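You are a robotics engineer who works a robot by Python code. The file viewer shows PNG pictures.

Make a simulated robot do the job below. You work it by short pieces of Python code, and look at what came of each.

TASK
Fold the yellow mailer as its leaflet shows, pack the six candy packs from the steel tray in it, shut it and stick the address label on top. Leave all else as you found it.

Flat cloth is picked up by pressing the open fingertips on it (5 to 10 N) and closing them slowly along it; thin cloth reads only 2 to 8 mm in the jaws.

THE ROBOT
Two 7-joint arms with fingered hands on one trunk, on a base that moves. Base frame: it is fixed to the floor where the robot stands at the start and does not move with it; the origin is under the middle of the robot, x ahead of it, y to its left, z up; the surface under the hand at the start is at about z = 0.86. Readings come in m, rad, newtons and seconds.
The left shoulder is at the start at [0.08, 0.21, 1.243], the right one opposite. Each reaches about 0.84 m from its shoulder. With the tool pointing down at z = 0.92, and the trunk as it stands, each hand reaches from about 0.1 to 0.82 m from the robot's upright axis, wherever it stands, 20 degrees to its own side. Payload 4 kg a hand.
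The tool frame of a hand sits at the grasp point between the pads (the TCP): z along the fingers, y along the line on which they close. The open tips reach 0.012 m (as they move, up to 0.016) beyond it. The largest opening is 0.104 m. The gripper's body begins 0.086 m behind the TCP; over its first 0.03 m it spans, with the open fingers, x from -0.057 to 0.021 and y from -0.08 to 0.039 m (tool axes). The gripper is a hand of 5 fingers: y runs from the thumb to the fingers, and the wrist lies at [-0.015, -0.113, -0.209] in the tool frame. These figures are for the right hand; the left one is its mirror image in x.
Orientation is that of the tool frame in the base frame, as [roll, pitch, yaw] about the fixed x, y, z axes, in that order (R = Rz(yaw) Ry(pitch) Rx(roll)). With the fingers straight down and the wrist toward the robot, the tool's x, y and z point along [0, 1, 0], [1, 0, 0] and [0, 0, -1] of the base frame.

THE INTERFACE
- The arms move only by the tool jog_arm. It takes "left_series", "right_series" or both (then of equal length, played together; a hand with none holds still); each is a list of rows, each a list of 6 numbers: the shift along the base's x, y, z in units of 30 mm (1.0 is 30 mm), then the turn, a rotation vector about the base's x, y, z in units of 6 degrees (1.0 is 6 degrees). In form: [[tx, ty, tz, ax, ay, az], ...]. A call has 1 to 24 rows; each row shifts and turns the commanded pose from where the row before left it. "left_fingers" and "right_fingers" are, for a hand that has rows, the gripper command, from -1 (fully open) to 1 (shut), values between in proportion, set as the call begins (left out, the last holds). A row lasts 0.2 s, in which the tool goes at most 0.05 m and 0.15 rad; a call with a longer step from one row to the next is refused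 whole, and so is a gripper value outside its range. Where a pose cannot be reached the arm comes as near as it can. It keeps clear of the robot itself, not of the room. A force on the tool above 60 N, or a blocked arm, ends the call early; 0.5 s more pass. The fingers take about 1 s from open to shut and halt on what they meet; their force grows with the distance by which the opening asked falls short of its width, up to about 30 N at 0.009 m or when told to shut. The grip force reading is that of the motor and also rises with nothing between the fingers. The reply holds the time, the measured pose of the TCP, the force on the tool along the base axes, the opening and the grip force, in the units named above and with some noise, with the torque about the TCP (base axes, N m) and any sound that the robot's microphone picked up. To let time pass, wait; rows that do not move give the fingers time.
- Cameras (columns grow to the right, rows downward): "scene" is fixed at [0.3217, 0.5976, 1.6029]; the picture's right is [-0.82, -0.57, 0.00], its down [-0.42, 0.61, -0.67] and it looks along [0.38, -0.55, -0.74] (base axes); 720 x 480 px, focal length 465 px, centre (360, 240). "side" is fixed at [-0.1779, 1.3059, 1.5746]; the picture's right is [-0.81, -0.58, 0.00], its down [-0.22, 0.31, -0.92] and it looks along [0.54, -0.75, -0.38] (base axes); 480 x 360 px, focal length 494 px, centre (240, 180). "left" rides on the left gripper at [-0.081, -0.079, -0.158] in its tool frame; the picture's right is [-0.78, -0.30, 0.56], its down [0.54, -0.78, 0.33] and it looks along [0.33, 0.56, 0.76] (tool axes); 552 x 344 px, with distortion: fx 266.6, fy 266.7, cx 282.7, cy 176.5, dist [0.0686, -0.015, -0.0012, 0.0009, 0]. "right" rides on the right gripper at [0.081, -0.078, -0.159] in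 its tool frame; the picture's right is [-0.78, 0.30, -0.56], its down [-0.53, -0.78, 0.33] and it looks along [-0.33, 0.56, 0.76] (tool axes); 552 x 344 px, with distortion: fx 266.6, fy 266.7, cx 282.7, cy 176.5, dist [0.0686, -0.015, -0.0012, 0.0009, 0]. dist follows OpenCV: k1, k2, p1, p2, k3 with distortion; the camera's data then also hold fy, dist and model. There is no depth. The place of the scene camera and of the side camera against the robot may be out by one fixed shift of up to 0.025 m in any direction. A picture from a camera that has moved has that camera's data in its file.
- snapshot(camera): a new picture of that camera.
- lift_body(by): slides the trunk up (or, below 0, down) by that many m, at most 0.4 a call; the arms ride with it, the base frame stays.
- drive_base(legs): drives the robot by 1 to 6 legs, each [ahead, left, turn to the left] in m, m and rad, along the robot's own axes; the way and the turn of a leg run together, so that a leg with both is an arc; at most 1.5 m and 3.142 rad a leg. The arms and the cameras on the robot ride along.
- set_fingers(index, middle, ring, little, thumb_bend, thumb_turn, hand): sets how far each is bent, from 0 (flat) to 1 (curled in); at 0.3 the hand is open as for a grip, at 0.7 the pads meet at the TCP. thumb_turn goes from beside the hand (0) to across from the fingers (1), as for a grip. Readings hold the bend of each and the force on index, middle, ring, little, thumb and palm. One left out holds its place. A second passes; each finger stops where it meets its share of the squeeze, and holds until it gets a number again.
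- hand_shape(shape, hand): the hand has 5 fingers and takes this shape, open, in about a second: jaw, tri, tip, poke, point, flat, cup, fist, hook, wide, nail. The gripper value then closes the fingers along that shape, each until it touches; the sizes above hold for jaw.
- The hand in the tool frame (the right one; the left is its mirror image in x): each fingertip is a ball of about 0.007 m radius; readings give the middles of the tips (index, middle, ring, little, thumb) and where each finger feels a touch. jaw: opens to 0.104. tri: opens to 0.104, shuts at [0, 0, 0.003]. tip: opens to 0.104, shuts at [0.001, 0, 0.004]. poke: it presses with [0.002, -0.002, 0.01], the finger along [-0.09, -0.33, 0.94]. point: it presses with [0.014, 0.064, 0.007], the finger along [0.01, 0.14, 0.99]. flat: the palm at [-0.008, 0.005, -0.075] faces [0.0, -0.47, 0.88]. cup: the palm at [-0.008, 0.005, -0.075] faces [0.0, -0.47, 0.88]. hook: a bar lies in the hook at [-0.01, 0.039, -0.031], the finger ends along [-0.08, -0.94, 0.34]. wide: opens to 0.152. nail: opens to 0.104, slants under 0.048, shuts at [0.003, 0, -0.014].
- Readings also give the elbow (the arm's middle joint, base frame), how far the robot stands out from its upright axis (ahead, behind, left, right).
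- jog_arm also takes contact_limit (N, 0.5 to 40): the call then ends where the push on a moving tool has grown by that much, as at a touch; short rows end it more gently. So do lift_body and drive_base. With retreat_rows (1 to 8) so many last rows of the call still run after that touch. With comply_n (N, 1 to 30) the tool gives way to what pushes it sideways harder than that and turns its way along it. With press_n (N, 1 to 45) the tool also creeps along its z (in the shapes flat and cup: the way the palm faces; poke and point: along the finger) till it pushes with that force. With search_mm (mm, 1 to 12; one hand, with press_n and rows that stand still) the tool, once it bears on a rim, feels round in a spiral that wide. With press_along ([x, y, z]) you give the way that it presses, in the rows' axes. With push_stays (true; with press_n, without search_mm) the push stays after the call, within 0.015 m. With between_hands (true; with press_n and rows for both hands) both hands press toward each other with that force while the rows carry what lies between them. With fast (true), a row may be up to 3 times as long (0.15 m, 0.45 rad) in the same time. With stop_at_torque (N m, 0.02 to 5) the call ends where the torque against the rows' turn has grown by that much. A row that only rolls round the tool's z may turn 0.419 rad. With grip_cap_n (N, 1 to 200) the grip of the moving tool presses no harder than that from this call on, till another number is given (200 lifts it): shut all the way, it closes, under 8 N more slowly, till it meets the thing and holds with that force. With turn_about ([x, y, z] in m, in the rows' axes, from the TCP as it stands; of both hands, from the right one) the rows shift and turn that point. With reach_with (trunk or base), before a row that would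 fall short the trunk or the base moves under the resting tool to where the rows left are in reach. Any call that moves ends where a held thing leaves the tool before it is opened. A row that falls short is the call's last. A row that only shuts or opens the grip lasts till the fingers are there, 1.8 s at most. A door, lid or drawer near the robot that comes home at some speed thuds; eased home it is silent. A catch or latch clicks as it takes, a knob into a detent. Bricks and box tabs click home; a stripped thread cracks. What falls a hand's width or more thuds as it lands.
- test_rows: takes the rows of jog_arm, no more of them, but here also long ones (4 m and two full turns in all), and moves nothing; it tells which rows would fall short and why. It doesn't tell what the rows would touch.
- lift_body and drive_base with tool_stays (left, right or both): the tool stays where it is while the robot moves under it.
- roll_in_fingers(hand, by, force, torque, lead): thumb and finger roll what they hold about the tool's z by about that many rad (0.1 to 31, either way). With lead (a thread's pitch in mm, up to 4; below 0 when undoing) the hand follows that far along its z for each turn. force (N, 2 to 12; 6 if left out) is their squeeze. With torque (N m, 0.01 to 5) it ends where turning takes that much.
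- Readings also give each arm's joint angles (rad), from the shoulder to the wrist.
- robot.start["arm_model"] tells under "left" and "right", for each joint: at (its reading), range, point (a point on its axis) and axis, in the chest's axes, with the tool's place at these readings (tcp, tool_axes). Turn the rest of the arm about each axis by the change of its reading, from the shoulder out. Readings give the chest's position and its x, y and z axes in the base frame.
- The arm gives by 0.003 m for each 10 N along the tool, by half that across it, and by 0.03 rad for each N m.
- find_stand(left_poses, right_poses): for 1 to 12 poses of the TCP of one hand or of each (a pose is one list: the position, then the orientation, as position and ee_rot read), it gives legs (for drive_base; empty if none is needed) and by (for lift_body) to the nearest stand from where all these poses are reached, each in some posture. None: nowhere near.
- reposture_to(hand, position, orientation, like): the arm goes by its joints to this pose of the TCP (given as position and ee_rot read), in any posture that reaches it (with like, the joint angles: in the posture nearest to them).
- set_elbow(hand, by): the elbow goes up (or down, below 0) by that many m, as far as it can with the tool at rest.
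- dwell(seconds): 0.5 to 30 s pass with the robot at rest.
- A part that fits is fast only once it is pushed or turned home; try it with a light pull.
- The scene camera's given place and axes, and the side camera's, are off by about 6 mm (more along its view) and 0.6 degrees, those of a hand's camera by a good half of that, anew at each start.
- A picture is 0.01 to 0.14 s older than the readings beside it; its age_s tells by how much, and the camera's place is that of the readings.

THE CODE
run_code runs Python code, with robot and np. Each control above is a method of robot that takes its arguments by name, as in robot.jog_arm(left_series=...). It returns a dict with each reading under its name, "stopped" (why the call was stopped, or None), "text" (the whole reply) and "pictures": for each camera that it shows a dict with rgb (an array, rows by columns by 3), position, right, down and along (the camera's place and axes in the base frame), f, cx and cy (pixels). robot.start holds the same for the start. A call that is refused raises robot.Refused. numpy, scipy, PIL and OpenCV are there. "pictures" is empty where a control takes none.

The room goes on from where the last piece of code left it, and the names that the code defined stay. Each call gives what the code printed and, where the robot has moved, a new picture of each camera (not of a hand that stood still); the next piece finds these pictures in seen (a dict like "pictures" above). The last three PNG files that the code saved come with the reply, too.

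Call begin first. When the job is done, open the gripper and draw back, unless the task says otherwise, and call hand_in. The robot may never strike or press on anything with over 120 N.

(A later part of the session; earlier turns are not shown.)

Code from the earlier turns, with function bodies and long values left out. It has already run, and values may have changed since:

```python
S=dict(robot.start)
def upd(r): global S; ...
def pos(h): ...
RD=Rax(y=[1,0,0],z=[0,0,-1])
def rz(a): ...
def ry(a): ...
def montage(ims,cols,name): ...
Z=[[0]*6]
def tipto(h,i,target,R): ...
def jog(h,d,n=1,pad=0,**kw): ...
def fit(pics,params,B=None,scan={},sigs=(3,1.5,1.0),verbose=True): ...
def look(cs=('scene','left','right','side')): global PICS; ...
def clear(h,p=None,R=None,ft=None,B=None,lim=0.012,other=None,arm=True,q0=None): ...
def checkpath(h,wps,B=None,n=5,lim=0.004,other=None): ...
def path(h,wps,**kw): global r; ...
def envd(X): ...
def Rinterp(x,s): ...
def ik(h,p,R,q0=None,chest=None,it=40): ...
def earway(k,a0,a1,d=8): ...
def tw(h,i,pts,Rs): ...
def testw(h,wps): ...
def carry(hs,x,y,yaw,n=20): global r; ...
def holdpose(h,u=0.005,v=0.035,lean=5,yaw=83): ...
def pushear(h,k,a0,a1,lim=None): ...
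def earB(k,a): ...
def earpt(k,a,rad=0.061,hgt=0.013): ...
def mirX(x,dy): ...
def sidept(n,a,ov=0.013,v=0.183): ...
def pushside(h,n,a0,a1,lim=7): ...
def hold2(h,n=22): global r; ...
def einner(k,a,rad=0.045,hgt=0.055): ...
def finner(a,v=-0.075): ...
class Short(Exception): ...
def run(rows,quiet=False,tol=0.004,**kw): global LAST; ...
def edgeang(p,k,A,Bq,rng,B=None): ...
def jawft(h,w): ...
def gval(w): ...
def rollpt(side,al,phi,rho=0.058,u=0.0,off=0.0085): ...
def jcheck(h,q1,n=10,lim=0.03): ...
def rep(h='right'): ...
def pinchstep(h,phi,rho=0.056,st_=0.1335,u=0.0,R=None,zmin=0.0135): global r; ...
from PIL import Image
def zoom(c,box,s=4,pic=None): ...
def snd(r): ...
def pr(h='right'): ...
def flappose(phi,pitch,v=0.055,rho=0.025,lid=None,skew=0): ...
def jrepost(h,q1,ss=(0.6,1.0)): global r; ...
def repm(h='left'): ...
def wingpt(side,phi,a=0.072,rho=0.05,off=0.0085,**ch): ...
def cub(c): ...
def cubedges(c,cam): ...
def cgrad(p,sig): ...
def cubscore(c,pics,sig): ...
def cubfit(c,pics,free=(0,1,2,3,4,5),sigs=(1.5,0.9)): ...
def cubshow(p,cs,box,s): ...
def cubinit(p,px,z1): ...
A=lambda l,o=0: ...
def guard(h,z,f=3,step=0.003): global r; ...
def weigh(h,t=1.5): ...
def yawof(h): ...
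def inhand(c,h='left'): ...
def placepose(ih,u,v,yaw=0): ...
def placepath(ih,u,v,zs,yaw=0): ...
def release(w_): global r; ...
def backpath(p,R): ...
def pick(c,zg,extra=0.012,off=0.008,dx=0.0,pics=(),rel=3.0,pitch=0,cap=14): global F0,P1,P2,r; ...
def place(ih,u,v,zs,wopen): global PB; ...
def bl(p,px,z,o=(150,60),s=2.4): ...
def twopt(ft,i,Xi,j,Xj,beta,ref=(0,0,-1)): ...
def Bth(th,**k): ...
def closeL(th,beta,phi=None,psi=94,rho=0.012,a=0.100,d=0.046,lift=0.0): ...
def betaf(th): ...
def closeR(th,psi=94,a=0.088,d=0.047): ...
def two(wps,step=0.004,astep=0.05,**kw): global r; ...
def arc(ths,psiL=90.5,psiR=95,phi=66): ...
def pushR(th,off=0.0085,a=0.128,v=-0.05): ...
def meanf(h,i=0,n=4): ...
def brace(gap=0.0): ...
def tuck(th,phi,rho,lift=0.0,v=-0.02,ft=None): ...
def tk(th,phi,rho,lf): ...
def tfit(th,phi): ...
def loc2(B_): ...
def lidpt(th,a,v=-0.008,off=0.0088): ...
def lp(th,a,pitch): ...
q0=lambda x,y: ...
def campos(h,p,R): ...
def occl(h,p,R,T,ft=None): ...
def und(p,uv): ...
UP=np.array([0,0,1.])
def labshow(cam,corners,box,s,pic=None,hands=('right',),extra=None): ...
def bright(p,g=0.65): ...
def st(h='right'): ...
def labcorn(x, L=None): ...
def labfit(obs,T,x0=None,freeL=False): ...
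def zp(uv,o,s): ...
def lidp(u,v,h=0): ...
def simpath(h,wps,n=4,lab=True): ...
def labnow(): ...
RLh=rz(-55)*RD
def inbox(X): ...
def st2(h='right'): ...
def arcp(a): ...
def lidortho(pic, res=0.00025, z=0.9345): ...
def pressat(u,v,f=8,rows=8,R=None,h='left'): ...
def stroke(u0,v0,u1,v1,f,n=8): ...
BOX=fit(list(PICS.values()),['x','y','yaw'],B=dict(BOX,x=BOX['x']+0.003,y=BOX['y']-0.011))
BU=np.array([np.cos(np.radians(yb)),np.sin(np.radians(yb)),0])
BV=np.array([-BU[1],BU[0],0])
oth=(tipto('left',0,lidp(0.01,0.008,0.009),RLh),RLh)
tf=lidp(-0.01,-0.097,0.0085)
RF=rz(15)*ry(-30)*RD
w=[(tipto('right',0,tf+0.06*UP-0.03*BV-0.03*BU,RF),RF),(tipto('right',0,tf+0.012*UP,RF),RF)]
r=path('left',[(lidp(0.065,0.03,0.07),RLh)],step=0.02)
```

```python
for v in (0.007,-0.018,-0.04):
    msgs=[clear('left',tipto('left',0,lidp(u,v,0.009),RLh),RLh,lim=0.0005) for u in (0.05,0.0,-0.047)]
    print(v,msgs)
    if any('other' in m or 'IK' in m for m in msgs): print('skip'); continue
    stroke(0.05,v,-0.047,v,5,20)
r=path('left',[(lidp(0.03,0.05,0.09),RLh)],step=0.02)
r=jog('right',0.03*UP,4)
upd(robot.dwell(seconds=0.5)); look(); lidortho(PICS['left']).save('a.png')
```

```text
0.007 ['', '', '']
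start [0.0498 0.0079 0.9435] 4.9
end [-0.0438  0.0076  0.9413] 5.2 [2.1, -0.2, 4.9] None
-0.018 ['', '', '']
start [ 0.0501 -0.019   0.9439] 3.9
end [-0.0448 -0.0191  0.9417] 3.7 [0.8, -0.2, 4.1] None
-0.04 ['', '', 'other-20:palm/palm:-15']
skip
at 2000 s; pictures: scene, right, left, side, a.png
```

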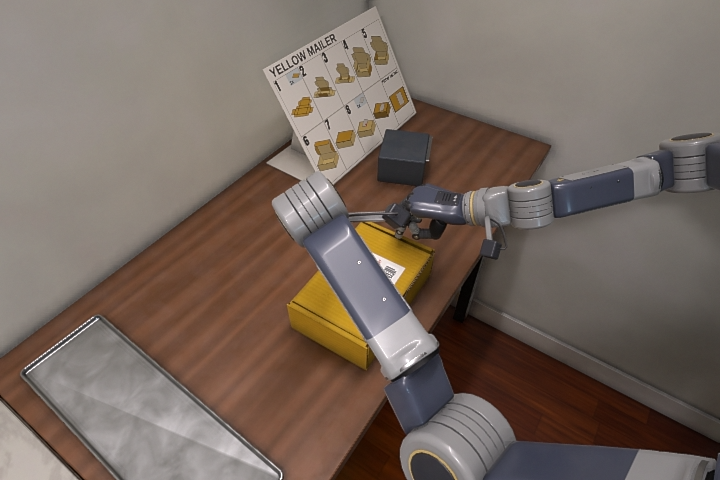

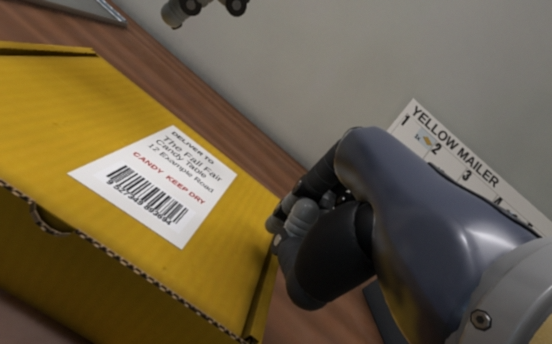

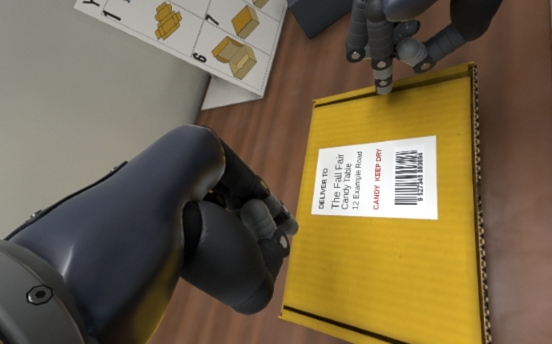

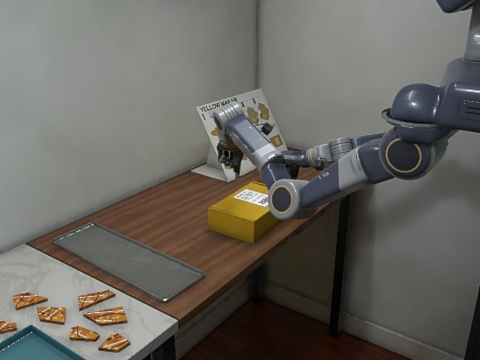

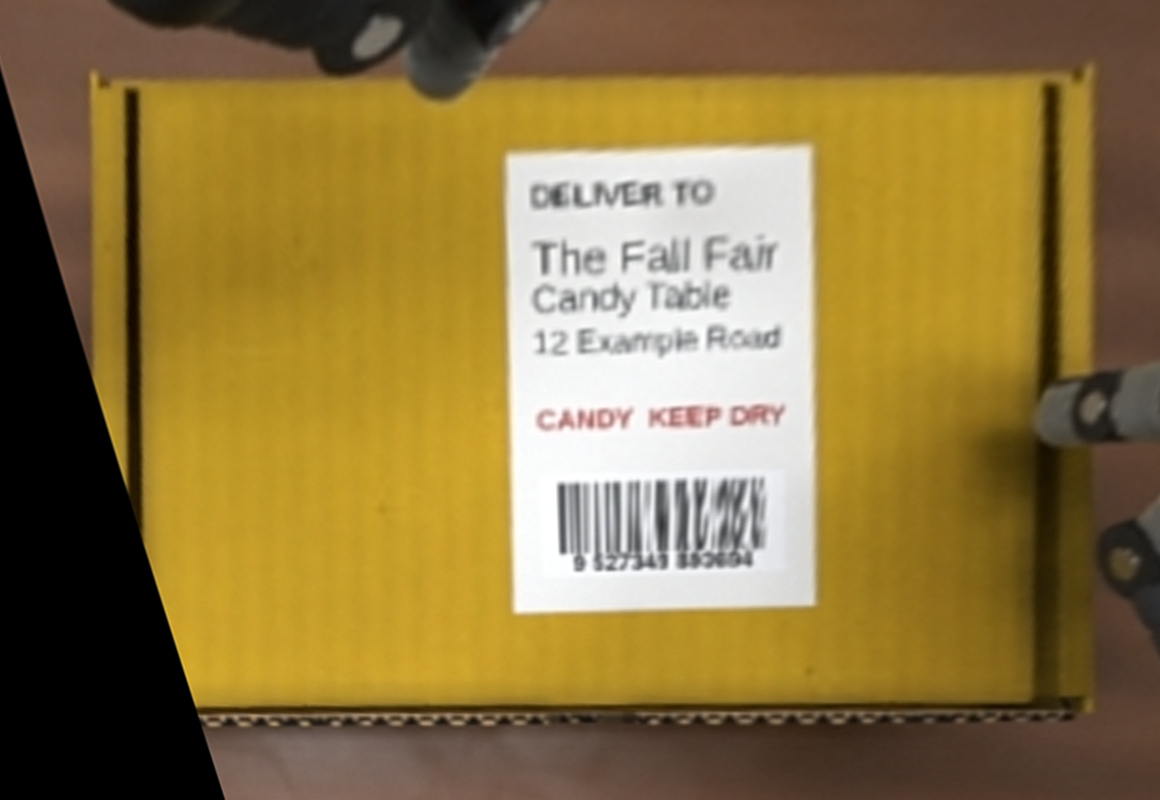

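```python
wr=[((0.56,0.0,1.05),rz(10)*ry(-30)*RD),((0.50,-0.10,1.08),rz(5)*ry(-20)*RD)]
wl=[((0.60,0.36,1.07),rz(-40)*RD),((0.48,0.50,1.09),rz(-20)*ry(-10)*RD)]
checkpath('right',wr,lim=0.015); testw('right',wr); checkpath('left',wl,lim=0.015); testw('left',wl)
r=path('right',wr,step=0.025); print(r['stopped'],pos('right'))
r=path('left',wl,step=0.025); print(r['stopped'],pos('left'))
for h in ('left','right'): upd(robot.hand_shape(shape='jaw',hand=h))
r=upd(robot.jog_arm(left_series=Z*3,right_series=Z*3,left_fingers=-1,right_fingers=-1))
r=upd(robot.dwell(seconds=10)); snd(r); print(S['left_gripper_width'],S['right_gripper_width'],S['left_finger forces'],S['right_finger forces'])
look()
Bf=fit(list(PICS.values()),['x','y','yaw','lid','F','B'],B=BOX)
st_=robot.start['pictures']
montage([Image.fromarray(st_['scene']['rgb']),Image.fromarray(PICS['scene']['rgb']),Image.fromarray(st_['side']['rgb']).resize((720,540)),Image.fromarray(PICS['side']['rgb']).resize((720,540))],2,'cmp.png')
montage([zoom('scene',(270,205,450,380),5),zoom('side',(195,165,310,255),8)],2,'fin.png')
```

```text
every row is in reach
every row is in reach
None [ 0.5011 -0.0991  1.0808]
None [0.4765 0.4984 1.0877]
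0.101 0.1018 [0.0, 0.1, 0.0, 0.1, 0.0, 0.0] [0.0, 0.0, 0.1, 0.0, 0.0, 0.1]
fit {'x': 0.611, 'y': 0.1768, 'yaw': 2.5, 'lid': 93.8, 'F': 88.5, 'B': 89.9} score 355.4
at 2019 s; pictures: scene, right, left, side, cmp.png, fin.png
```

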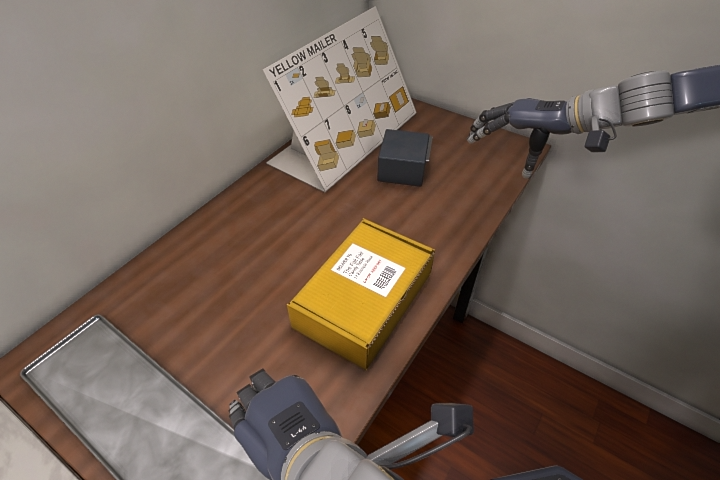

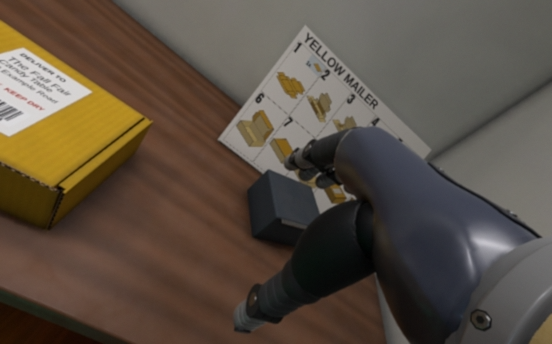

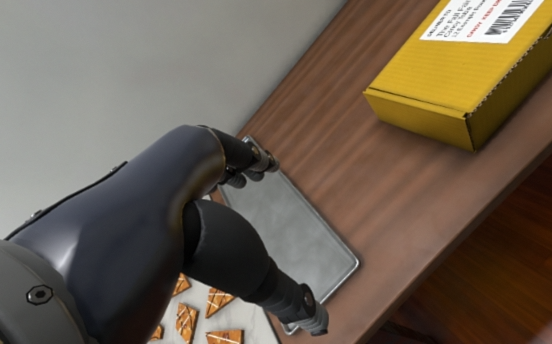

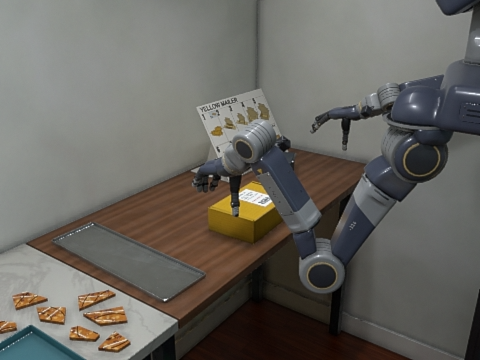

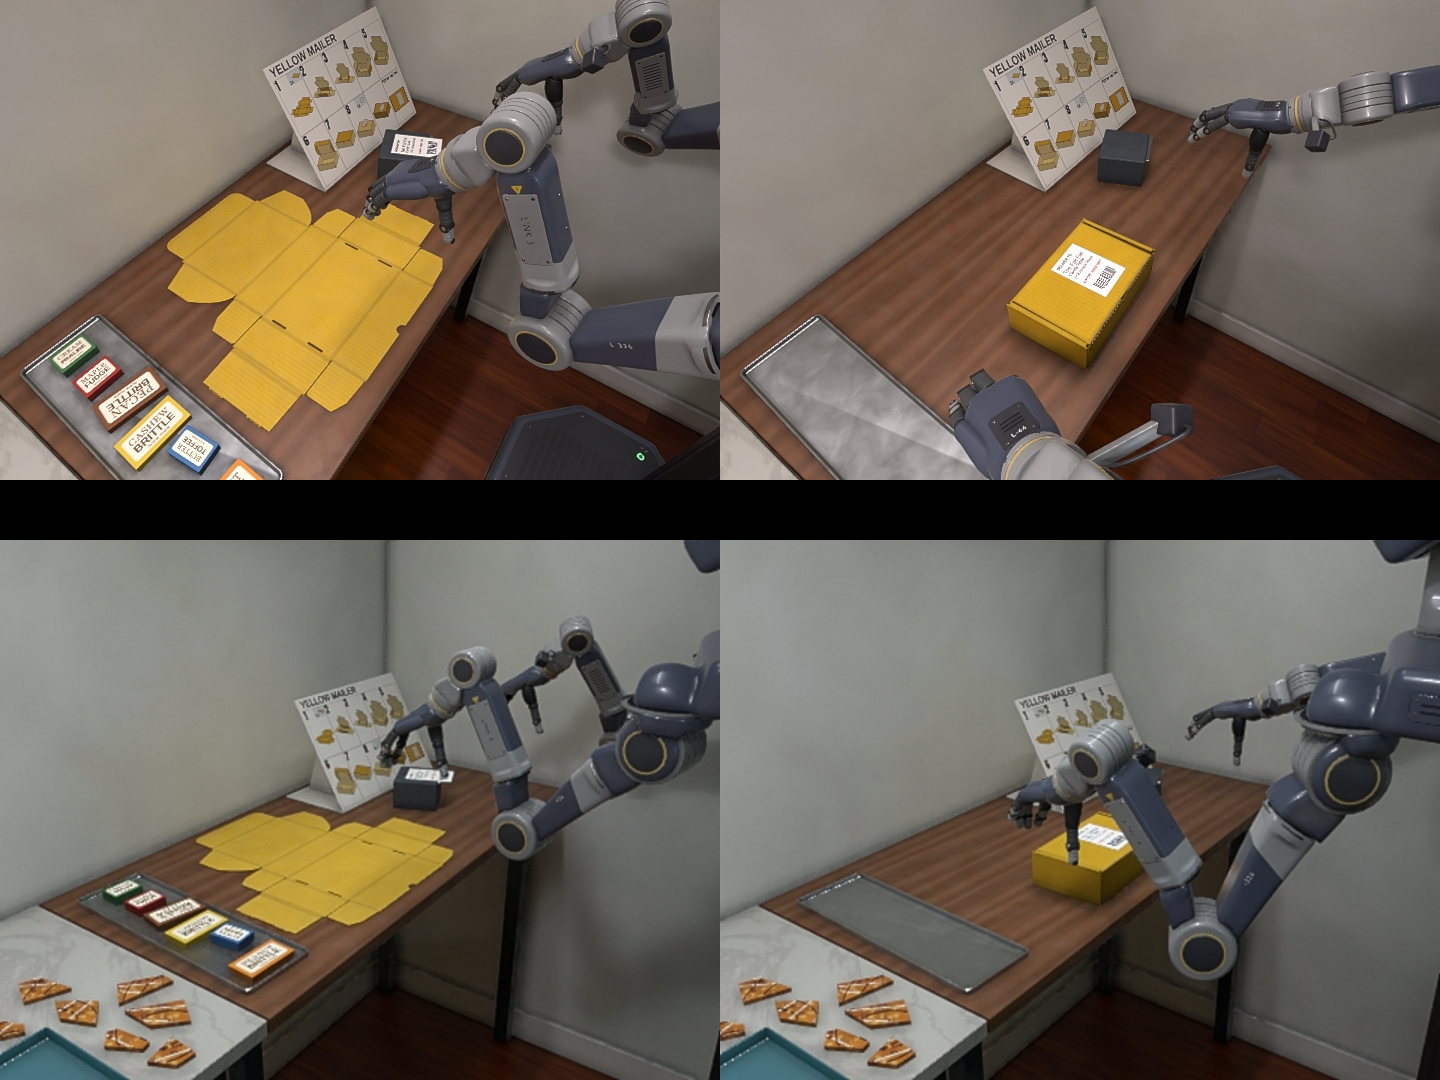

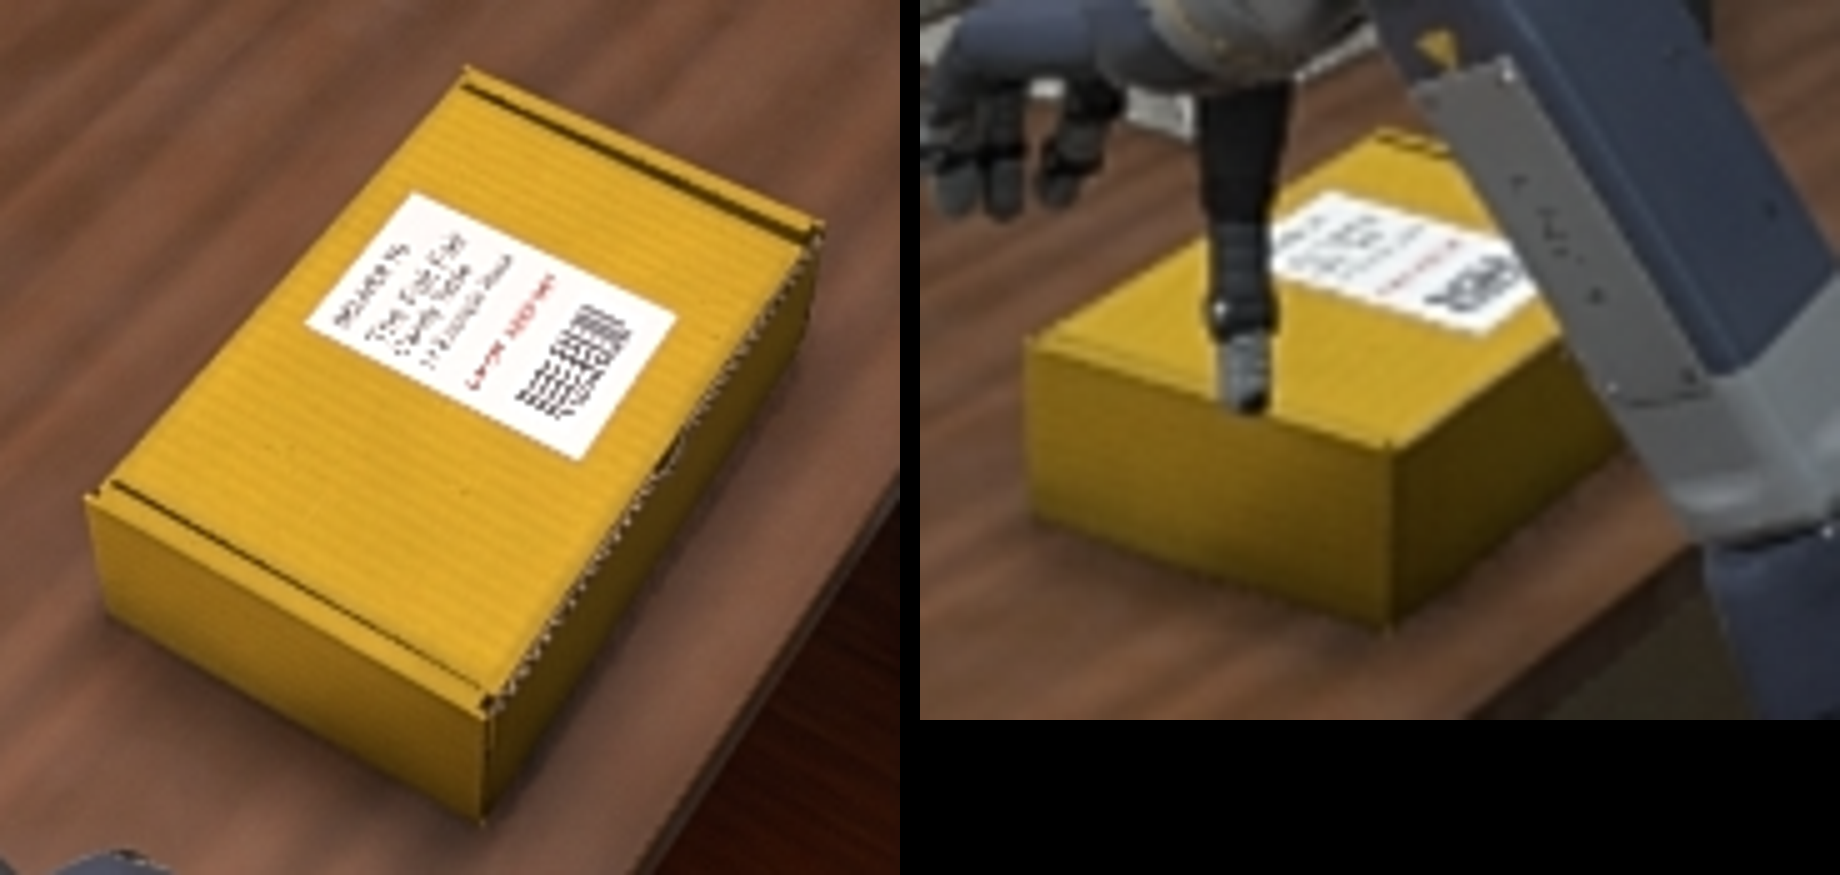

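Request:
hand_in()

```text
Handed in.
```

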